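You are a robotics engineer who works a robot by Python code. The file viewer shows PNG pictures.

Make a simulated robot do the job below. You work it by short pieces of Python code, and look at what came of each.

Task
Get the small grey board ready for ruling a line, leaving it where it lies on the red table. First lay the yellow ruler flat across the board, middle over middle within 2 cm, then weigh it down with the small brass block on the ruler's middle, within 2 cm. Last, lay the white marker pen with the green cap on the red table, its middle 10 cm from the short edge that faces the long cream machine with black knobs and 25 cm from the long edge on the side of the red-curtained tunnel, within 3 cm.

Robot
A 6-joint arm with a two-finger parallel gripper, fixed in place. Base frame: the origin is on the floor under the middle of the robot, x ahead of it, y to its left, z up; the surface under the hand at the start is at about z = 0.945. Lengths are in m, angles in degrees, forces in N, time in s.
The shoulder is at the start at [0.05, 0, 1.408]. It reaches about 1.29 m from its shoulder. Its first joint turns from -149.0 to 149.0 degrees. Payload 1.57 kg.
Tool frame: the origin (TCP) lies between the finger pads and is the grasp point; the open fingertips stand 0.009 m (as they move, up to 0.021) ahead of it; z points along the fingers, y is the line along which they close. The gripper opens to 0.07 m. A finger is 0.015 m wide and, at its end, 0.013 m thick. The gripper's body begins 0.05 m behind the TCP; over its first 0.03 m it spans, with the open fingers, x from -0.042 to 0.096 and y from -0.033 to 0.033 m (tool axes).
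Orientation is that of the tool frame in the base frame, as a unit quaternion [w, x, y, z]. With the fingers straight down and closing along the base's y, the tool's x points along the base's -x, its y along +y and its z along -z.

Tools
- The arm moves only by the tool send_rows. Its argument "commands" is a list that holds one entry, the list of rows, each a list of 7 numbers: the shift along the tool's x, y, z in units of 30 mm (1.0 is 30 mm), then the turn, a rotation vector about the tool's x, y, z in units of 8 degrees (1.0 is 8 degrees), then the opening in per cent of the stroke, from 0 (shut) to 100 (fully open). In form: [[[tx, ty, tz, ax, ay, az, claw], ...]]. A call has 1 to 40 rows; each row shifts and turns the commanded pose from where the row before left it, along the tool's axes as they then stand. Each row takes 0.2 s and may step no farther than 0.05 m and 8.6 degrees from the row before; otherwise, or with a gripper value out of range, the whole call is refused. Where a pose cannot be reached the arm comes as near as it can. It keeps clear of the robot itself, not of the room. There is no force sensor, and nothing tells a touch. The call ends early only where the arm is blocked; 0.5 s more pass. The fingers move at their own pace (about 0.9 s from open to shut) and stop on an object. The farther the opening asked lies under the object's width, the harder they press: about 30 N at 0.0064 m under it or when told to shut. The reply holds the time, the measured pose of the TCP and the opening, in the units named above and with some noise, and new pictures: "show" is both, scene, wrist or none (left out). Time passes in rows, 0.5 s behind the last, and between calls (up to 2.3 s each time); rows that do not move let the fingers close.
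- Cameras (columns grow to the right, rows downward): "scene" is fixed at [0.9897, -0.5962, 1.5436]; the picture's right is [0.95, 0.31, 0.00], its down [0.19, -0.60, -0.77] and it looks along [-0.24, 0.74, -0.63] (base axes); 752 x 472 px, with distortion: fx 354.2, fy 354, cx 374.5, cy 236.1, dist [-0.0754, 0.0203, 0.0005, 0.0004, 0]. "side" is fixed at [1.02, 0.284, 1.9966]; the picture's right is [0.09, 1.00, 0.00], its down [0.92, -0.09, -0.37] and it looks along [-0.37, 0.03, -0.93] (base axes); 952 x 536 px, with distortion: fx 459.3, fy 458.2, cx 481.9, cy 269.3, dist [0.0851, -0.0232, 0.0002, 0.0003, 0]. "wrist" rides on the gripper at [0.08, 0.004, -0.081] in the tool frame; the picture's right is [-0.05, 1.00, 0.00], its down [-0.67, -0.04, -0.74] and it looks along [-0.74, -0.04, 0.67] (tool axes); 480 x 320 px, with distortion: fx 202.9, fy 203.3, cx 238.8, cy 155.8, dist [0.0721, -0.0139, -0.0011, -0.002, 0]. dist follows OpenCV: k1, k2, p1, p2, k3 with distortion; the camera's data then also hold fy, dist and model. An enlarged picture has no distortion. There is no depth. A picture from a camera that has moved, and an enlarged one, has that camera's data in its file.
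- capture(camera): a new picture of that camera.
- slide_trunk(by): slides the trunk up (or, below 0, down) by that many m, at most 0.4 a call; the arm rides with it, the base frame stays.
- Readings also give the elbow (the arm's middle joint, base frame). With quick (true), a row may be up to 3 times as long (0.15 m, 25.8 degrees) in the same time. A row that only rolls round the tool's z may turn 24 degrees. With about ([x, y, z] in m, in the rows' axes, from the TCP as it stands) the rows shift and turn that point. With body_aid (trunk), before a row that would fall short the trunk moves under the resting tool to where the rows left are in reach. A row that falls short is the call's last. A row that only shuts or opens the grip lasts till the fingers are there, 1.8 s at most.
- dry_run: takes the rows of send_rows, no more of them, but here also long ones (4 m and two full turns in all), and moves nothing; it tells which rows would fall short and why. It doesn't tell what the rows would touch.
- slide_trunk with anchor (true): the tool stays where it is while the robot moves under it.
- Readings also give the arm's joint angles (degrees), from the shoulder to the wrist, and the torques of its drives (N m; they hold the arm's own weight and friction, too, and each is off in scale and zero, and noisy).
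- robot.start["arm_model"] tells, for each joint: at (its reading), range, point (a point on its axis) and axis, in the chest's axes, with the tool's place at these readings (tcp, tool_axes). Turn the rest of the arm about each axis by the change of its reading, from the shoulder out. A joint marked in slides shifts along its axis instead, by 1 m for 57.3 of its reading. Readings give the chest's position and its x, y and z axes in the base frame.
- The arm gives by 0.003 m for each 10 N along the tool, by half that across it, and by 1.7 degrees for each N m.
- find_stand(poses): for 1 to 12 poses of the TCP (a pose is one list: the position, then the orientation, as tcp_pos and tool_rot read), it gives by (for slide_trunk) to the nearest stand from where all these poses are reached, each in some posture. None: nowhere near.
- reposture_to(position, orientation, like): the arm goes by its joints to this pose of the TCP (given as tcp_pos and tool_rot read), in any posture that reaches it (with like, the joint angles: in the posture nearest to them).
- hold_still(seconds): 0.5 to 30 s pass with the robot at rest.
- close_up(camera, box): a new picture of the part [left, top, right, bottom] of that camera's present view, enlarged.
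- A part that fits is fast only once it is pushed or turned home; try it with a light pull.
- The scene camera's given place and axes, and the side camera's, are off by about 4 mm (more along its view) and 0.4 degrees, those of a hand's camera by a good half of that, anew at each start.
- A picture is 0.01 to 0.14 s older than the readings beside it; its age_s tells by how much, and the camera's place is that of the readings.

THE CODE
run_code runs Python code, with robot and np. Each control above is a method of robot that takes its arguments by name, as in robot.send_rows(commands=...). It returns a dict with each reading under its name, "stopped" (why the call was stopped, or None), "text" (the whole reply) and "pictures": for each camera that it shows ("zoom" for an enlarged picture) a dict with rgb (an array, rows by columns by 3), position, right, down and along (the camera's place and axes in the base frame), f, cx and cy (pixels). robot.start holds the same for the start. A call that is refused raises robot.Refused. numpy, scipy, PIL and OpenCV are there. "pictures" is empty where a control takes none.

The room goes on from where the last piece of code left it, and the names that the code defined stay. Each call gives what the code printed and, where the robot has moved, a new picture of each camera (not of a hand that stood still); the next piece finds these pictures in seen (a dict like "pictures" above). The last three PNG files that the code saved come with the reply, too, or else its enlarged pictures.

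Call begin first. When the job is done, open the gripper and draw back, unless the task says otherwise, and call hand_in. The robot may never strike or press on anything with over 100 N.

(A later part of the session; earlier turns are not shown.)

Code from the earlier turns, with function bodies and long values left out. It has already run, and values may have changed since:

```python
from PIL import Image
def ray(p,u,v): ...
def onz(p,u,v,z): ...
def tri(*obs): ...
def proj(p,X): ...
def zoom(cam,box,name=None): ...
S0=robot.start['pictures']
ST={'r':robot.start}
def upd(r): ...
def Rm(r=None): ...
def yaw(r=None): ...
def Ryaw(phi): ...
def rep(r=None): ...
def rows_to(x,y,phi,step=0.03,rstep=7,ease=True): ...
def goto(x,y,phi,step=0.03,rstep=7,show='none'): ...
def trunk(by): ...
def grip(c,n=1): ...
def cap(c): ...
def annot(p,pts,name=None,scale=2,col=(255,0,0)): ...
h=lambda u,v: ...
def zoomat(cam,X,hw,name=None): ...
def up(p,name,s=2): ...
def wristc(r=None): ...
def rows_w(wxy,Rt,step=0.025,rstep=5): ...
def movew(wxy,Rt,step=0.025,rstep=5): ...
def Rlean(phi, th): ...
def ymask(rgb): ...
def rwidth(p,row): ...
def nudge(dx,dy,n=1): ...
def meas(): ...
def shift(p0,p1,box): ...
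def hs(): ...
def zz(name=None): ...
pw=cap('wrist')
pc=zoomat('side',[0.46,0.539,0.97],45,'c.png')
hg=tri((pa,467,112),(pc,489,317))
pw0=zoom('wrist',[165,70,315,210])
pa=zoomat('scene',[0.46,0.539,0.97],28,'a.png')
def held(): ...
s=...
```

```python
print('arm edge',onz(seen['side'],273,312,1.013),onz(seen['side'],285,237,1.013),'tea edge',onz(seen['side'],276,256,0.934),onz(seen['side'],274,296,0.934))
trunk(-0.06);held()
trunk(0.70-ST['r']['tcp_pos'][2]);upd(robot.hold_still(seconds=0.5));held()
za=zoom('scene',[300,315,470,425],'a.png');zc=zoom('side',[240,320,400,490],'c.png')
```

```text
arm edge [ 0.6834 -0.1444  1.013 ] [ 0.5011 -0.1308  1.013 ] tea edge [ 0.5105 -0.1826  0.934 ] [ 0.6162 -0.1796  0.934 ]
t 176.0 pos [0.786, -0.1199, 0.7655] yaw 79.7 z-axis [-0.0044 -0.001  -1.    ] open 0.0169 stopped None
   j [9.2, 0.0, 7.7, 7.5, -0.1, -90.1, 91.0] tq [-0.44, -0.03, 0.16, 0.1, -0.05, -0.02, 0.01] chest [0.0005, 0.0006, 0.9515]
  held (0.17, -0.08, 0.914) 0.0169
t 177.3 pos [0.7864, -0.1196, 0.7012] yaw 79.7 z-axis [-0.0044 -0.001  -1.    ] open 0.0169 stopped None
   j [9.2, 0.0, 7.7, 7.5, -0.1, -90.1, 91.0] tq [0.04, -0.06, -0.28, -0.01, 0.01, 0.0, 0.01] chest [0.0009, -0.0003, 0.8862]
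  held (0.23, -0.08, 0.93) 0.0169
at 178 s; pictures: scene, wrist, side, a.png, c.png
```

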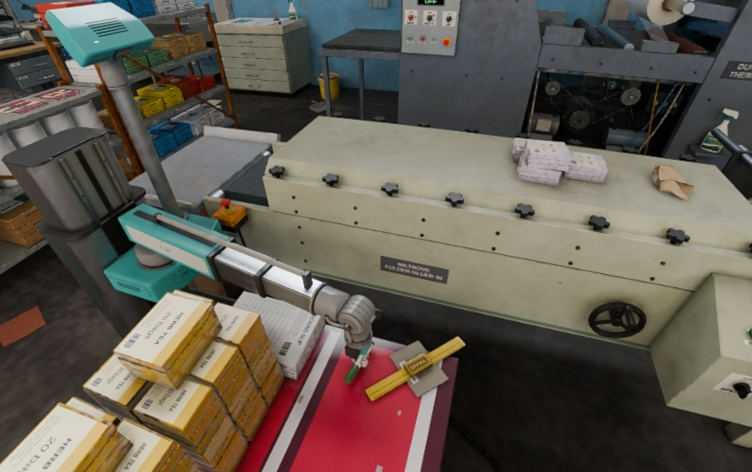

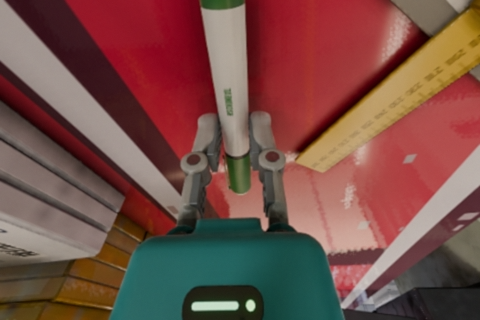

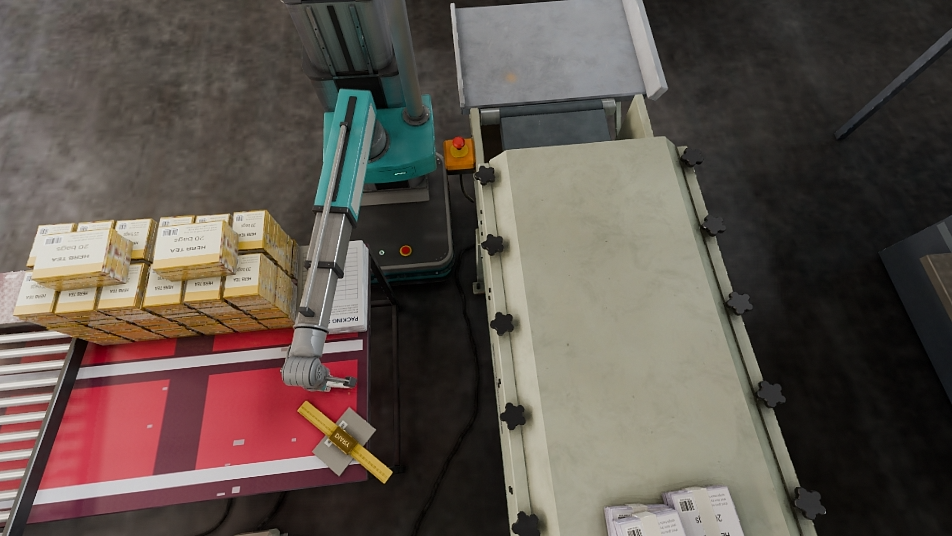

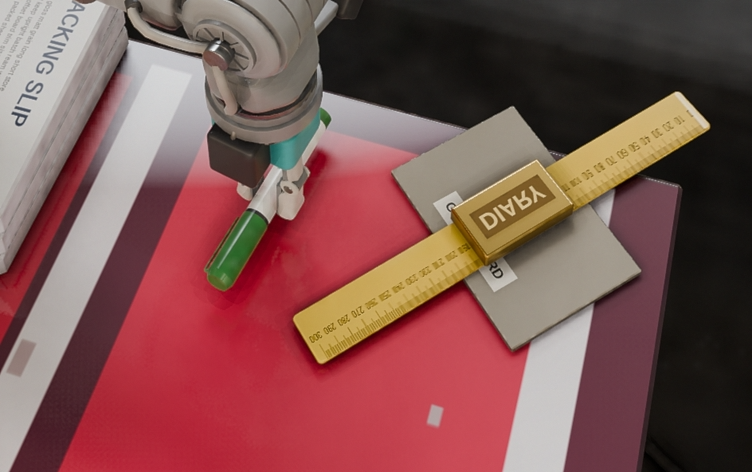

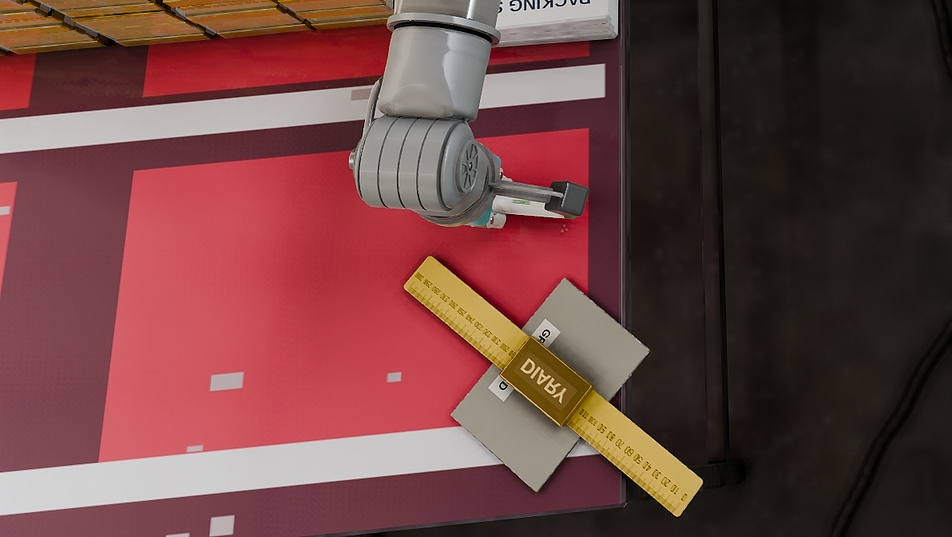

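```python
zp=0.6644+0.009+0.015
e1=onz(za,219,281,zp);e2=onz(za,323,116,zp);m=(e1+e2)/2;print(e1,e2,m,np.linalg.norm(e1-e2))
print('short edge',onz(za,325,93,0.6644),onz(za,682,186,0.6644),onz(zc,630,190,0.6644),onz(zc,627,503,0.6644))
print('long edge',onz(za,665,310,0.6644),onz(zc,490,521,0.6644))
def zz2(name=None): return zoomat('scene',[0.79,-0.14,0.68],28,name)
trunk(0.690-ST['r']['tcp_pos'][2]);upd(robot.hold_still(seconds=0.5));rep()
q0=zz2('a.png');held()
```

```text
[ 0.7844 -0.184   0.6884] [ 0.8088 -0.0537  0.6884] [ 0.7966 -0.1188  0.6884] 0.13249910984257646
short edge [ 0.7993 -0.0204  0.6644] [ 1.0477 -0.0161  0.6644] [ 0.7898 -0.0116  0.6644] [ 1.0446 -0.0148  0.6644]
long edge [ 1.0487 -0.105   0.6644] [ 1.0477 -0.1269  0.6644]
t 178.4 pos [0.7868, -0.1209, 0.6888] yaw 79.7 z-axis [-0.0044 -0.001  -1.    ] open 0.0169 stopped None
   j [9.2, 0.0, 7.7, 7.5, -0.1, -90.1, 91.0] tq [0.15, -0.02, -0.04, -0.24, 0.01, -0.01, 0.02] chest [0.0006, -0.0006, 0.8755]
t 178.9 pos [0.7856, -0.1201, 0.6898] yaw 79.7 z-axis [-0.0015 -0.0013 -1.    ] open 0.0169 stopped None
   j [9.2, 0.0, 7.7, 7.5, -0.1, -90.1, 91.0] tq [0.03, -0.08, -0.02, -0.06, 0.01, 0.0, 0.0] chest [0.0002, 0.0001, 0.8755]
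  held (0.28, -0.07, 0.933) 0.0169
at 179 s; pictures: scene, wrist, side, a.png
```

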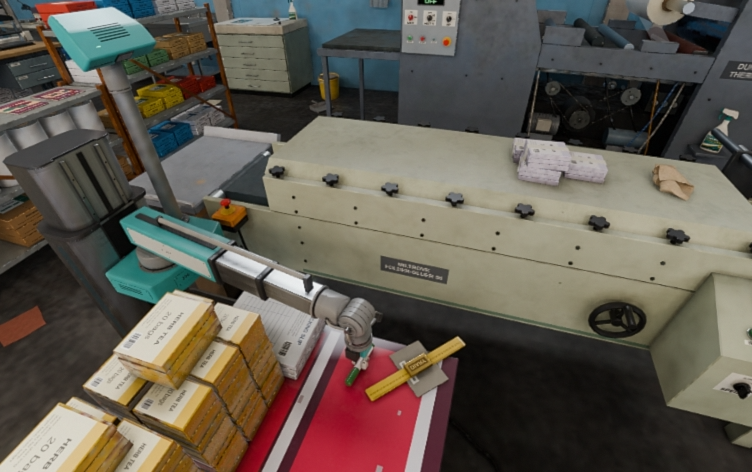

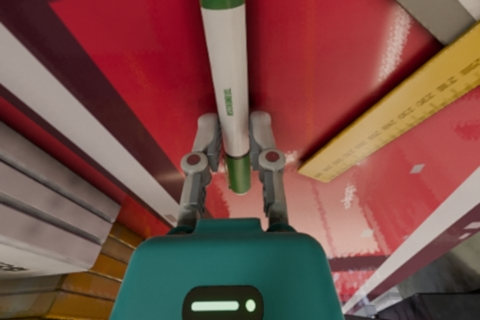

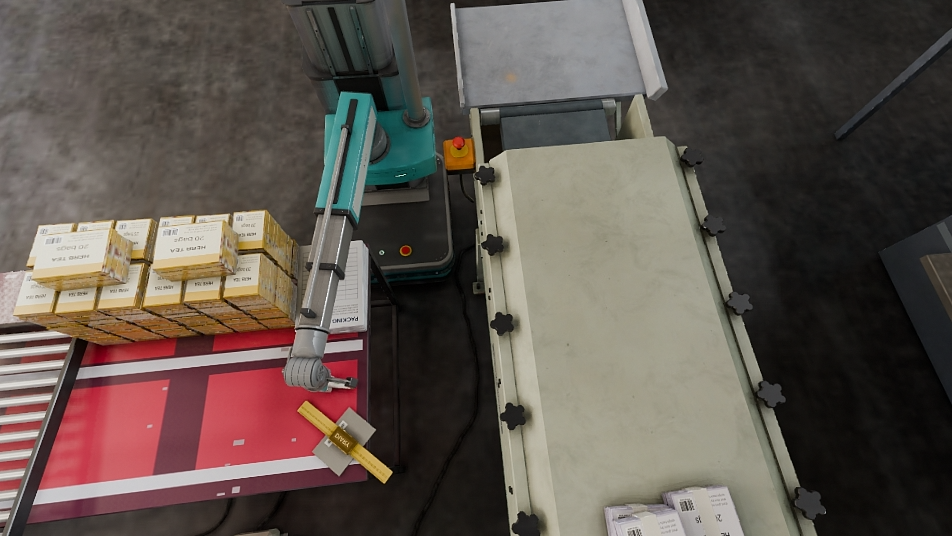

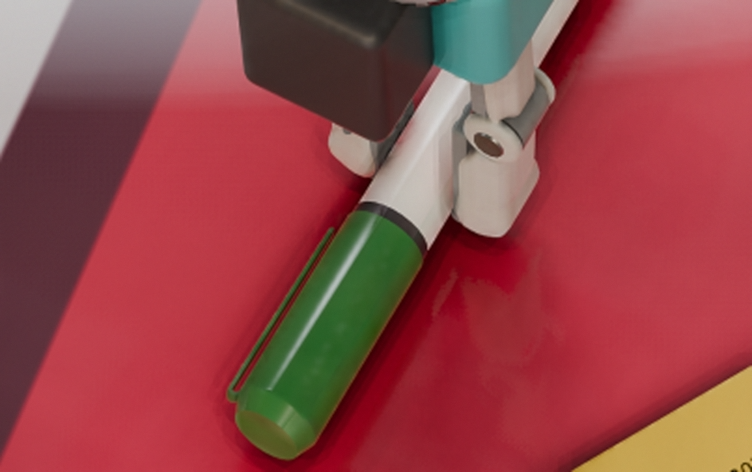

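```python
prev=0
for i in range(6):
    trunk(-0.0015);upd(robot.hold_still(seconds=0.5));q=zz2('a.png')
    s=shift(q0,q,(350,170,440,260));print('   pen',s);hd=held()
    if (i>0 and s[1]-prev<1.5) or abs(hd[1])>1: break
    prev=s[1]
```

```text
t 179.6 pos [0.7864, -0.1196, 0.6877] yaw 79.7 z-axis [-0.0044 -0.001  -1.    ] open 0.0169 stopped None
   j [9.2, 0.0, 7.7, 7.5, -0.1, -90.1, 91.0] tq [0.34, -0.02, 0.17, 0.15, 0.04, -0.02, -0.01] chest [-0.0006, -0.0, 0.8737]
   pen (0.72, 2.94, 0.997)
  held (0.29, -0.07, 0.934) 0.0169
t 180.8 pos [0.7846, -0.1189, 0.6881] yaw 79.7 z-axis [-0.0044 -0.001  -1.    ] open 0.0169 stopped None
   j [9.2, 0.0, 7.7, 7.5, -0.1, -90.1, 91.0] tq [-0.04, -0.05, 0.24, 0.23, -0.01, -0.02, 0.02] chest [0.0001, -0.0001, 0.8735]
   pen (1.39, 6.35, 0.995)
  held (0.29, -0.07, 0.934) 0.0169
t 181.7 pos [0.7862, -0.1175, 0.6848] yaw 79.7 z-axis [-0.0044 -0.001  -1.    ] open 0.0169 stopped None
   j [9.2, 0.0, 7.7, 7.5, -0.1, -90.1, 91.0] tq [-0.03, -0.04, 0.16, 0.1, -0.01, -0.02, 0.0] chest [0.0005, 0.0007, 0.8714]
   pen (1.96, 9.77, 0.997)
  held (0.29, -0.06, 0.934) 0.0169
t 182.9 pos [0.7853, -0.1199, 0.6854] yaw 79.7 z-axis [ 0.  0. -1.] open 0.0169 stopped None
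   j [9.2, 0.0, 7.7, 7.5, 0.0, -90.1, 91.0] tq [-0.01, -0.04, -1.08, -0.57, 0.07, -0.22, 0.01] chest [-0.0012, 0.0002, 0.8697]
   pen (-1.26, 11.59, 0.994)
  held (0.35, 0.11, 0.929) 0.0169
t 183.9 pos [0.7834, -0.1192, 0.684] yaw 79.9 z-axis [ 0.0013 -0.0015 -1.    ] open 0.0169 stopped None
   j [9.2, 0.0, 7.7, 7.5, -0.1, -90.0, 91.0] tq [-0.28, -0.09, -1.79, -1.62, -0.09, -0.4, 0.01] chest [-0.0016, -0.0006, 0.8689]
   pen (-2.11, 11.55, 0.991)
  held (0.34, 2.56, 0.922) 0.0169
at 184 s; pictures: scene, wrist, side, a.png
```

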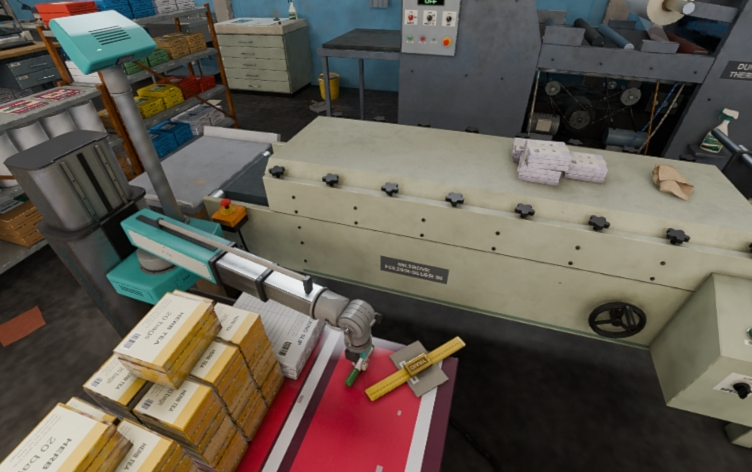

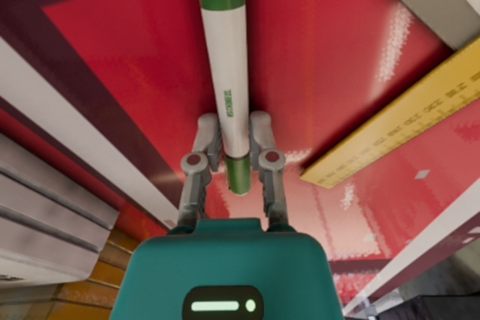

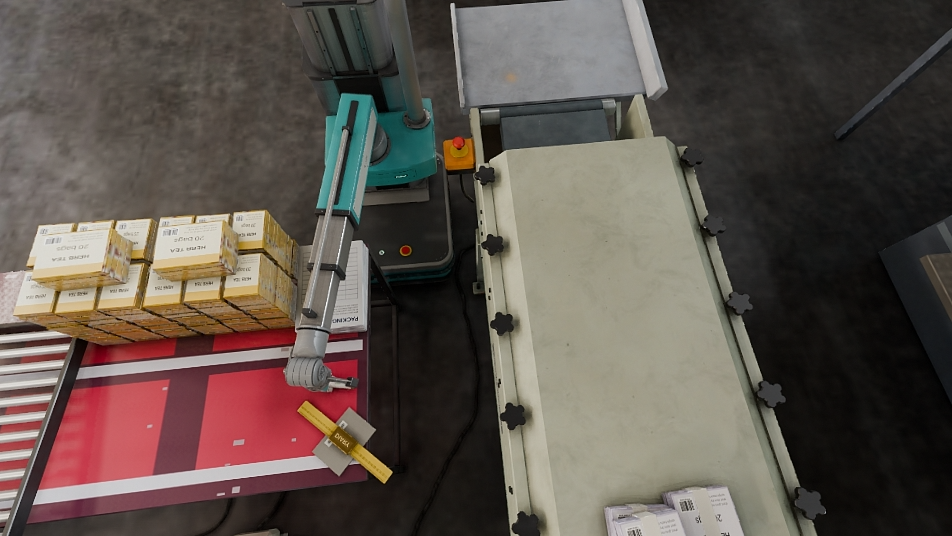

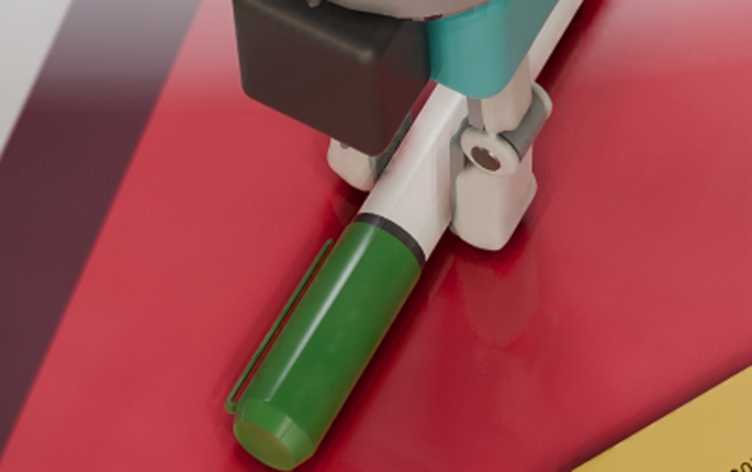

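```python
trunk(0.0022)
grip(30);upd(robot.hold_still(seconds=1.0));held()
grip(45);upd(robot.hold_still(seconds=1.0));held()
trunk(0.04);upd(robot.hold_still(seconds=1.0))
up(cap('wrist'),'b.png');zz2('a.png');
```

```text
t 185.0 pos [0.7836, -0.1192, 0.6842] yaw 79.8 z-axis [-0.0044 -0.001  -1.    ] open 0.0169 stopped None
   j [9.2, 0.0, 7.7, 7.5, -0.1, -90.1, 91.0] tq [0.56, -0.03, -0.23, 0.11, 0.09, -0.07, -0.03] chest [0.001, -0.0011, 0.8702]
t 185.5 pos [0.7851, -0.1197, 0.6846] yaw 79.8 z-axis [-0.0054  0.0033 -1.    ] open 0.0211 stopped None
   j [9.3, 0.0, 7.7, 7.5, 0.2, -90.3, 90.9] tq [-0.19, -0.06, 0.31, 0.21, -0.04, 0.06, 0.02] chest [0.0009, -0.0011, 0.8707]
  held (-0.66, 0.25, 0.905) 0.0211
t 187.1 pos [0.7853, -0.1197, 0.6846] yaw 79.8 z-axis [-0.0054  0.0033 -1.    ] open 0.0317 stopped None
   j [9.2, 0.0, 7.7, 7.5, 0.2, -90.3, 91.0] tq [0.18, -0.05, 0.14, -0.19, 0.03, 0.0, 0.02] chest [0.0009, -0.0011, 0.8707]
  held (-1.11, 0.33, 0.894) 0.0317
t 189.3 pos [0.7857, -0.1194, 0.725] yaw 79.8 z-axis [-0.0054  0.0033 -1.    ] open 0.0317 stopped None
   j [9.2, 0.0, 7.7, 7.6, 0.2, -90.3, 91.0] tq [0.02, -0.05, -0.19, -0.37, 0.01, 0.0, 0.0] chest [0.0007, 0.0003, 0.91]
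at 190 s; pictures: scene, wrist, side, b.png, a.png
```

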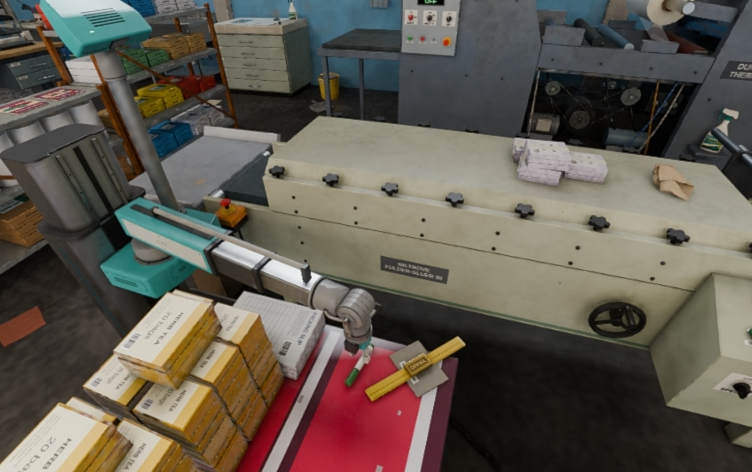

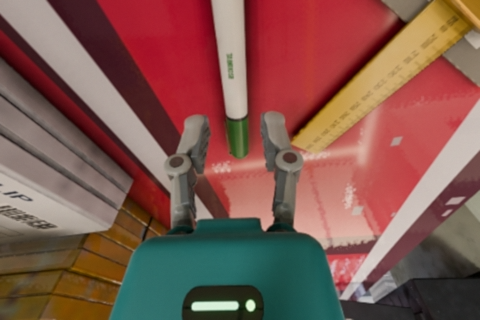

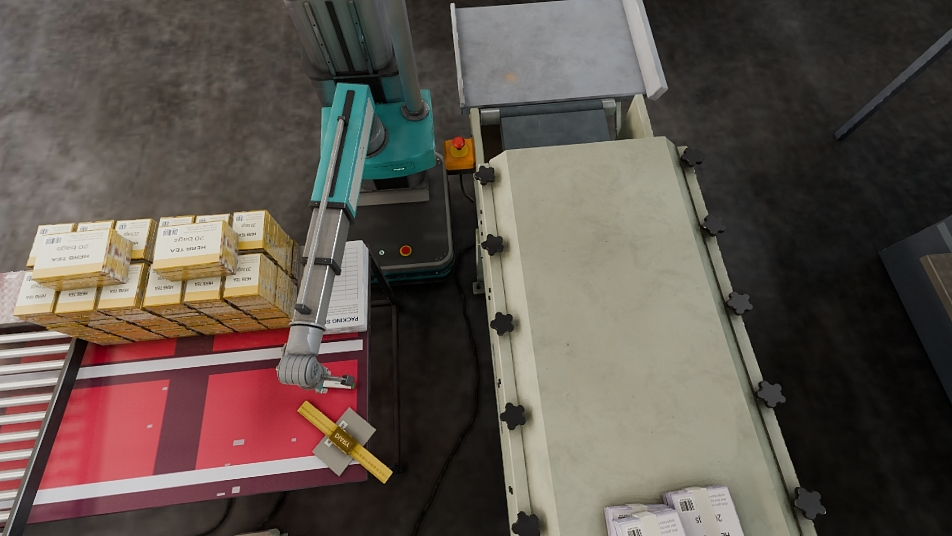

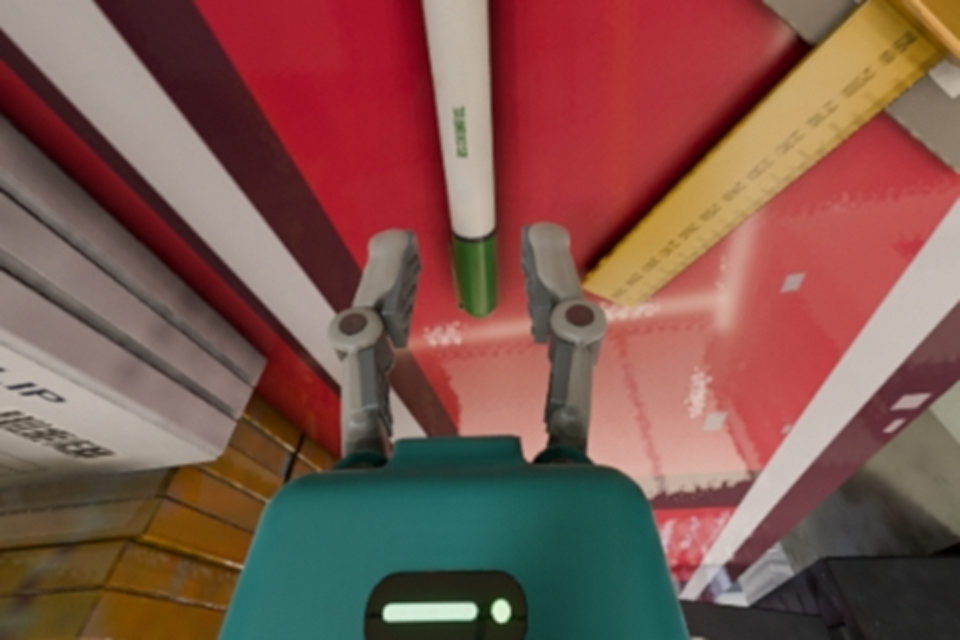

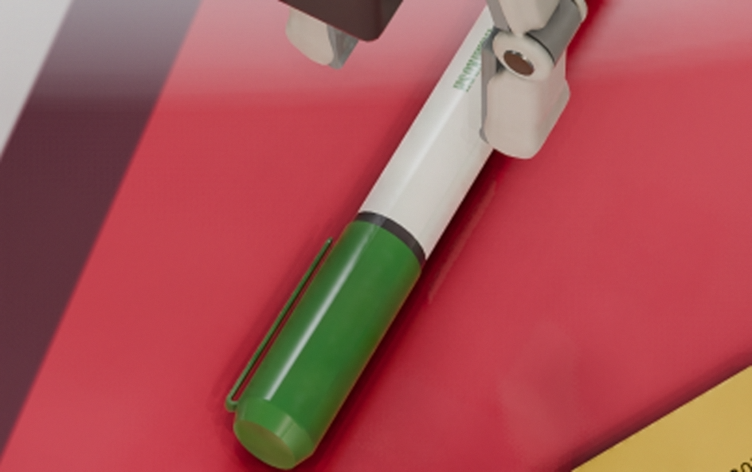

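```python
trunk(0.38)
grip(100)
movew([0.58,0.30],Ryaw(100),0.035,5)
upd(robot.hold_still(seconds=5))
za=zoom('scene',[300,315,470,425],'a.png');zc=zoom('side',[260,350,410,495],'c.png')
d=np.abs(cap('side')['rgb'].astype(int)-S0['side']['rgb'].astype(int)).max(2)
Image.fromarray(np.clip(d*3,0,255).astype(np.uint8)).save('b.png')
```

```text
t 195.0 pos [0.7862, -0.1187, 1.1041] yaw 79.8 z-axis [-0.0054  0.0033 -1.    ] open 0.0317 stopped None
   j [9.3, 0.0, 7.7, 7.6, 0.2, -90.3, 90.9] tq [-0.09, -0.03, 0.3, 0.24, 0.02, -0.01, 0.0] chest [-0.0005, 0.0, 1.2906]
t 195.9 pos [0.7863, -0.1187, 1.1039] yaw 79.8 z-axis [-0.0054  0.0033 -1.    ] open 0.0695 stopped None
   j [9.3, 0.0, 7.7, 7.6, 0.2, -90.3, 90.9] tq [0.06, -0.01, 0.31, -0.03, 0.02, -0.01, 0.0] chest [-0.0005, 0.0, 1.2905]
t 199.7 pos [0.5802, 0.2988, 1.1043] yaw 100.0 z-axis [ 0.0043 -0.001  -1.    ] open 0.0695 stopped None
   j [-29.6, 0.0, 3.7, 3.6, -0.2, -89.8, 109.6] tq [0.68, -0.07, -0.28, -0.21, 0.08, 0.02, 0.01] chest [-0.0007, 0.0001, 1.2905]
at 205 s; pictures: scene, wrist, side, a.png, c.png, b.png
```

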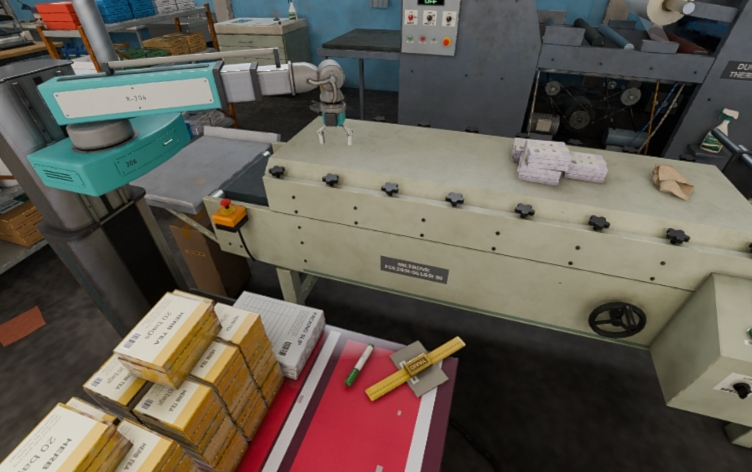

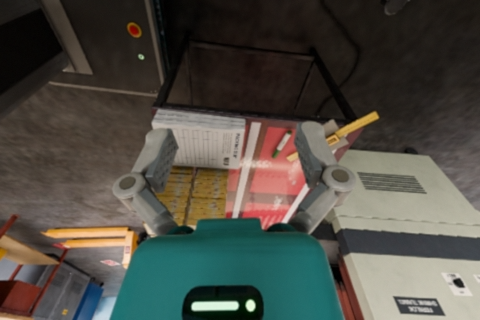

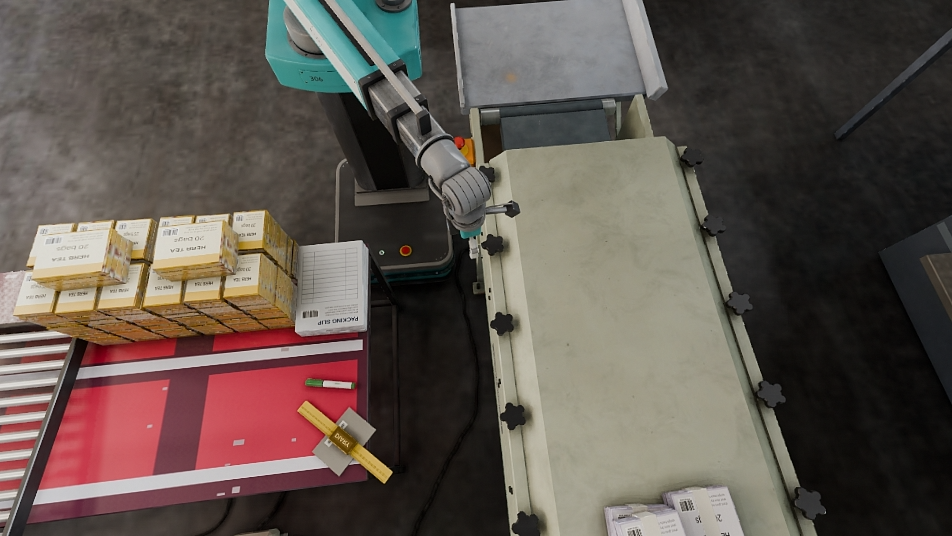

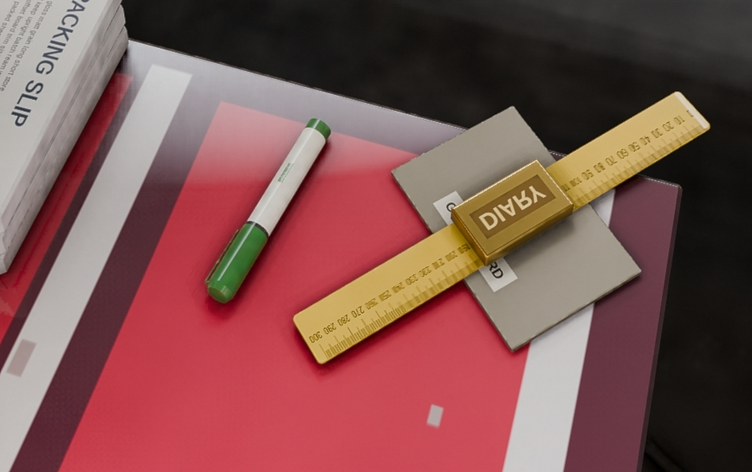

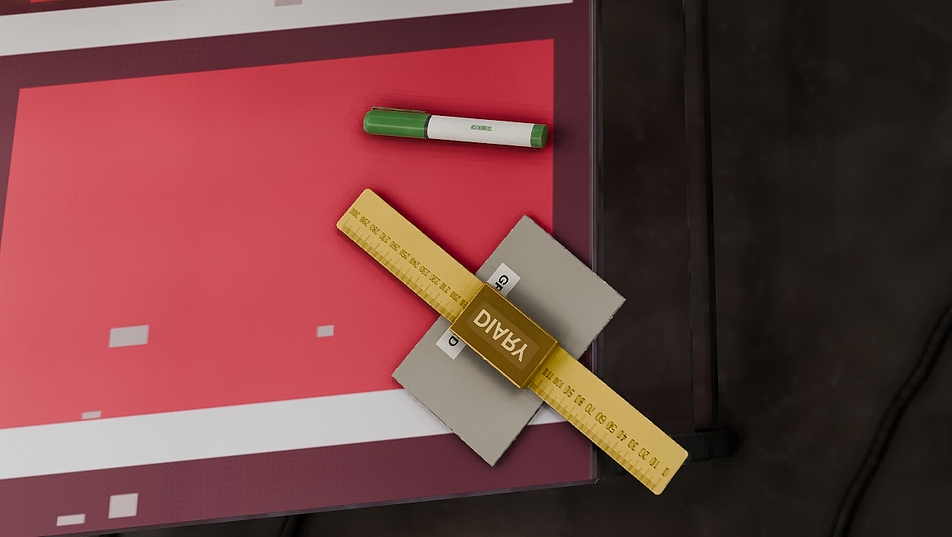

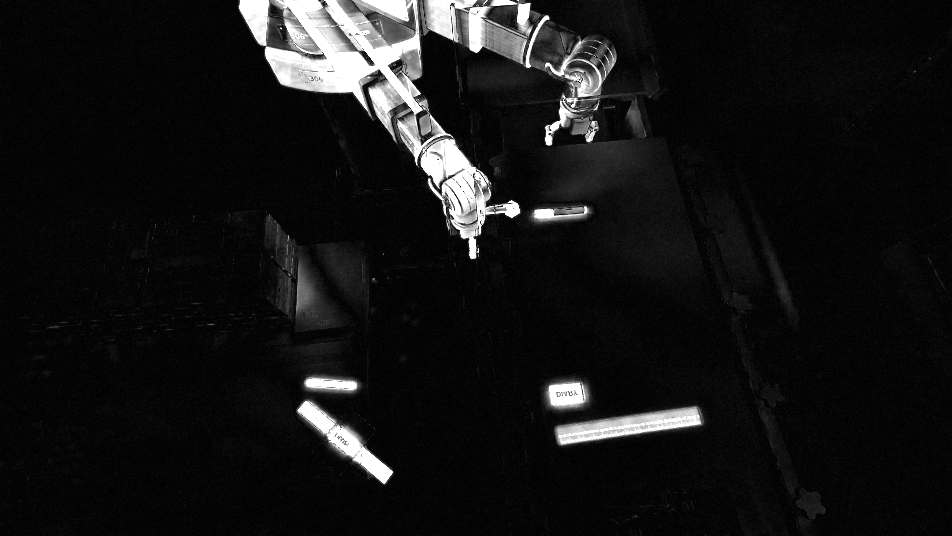

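```python
T=lambda L_:np.array([tri((zc,*a),(za,*b))[0] for a,b in L_])
ru=T([((367,187),(293,316)),((336,224),(321,365)),((658,496),(711,127)),((690,454),(677,91))]).mean(0)
bo=T([((525,214),(391,171)),((627,298),(513,106)),((493,466),(641,270)),((391,374),(513,349))]).mean(0)
bl=T([((485,284),(452,209)),((449,329),(487,255)),((522,388),(572,204)),((558,342),(537,160))]).mean(0)
pe=T([((364,121),(219,293)),((547,137),(321,126))]).mean(0)
print('ruler',ru,'board',bo,'block',bl,'pen',pe)
print('ruler-board mm',1e3*np.linalg.norm((ru-bo)[:2]),'block-ruler mm',1e3*np.linalg.norm((bl-ru)[:2]))
print('pen to short edge',-0.016-pe[1],'to long edge',1.047-pe[0])
```

```text
ruler [ 0.9452 -0.0774  0.6724] board [ 0.9451 -0.0771  0.6697] block [ 0.9445 -0.0775  0.6848] pen [ 0.7949 -0.1185  0.6747]
ruler-board mm 0.2429431146076238 block-ruler mm 0.7725023258350437
pen to short edge 0.10253346168749881 to long edge 0.25208247684732177
at 205 s; pictures: none, as the robot has not moved
```

Request:
hand_in()

```text
Handed in.
```

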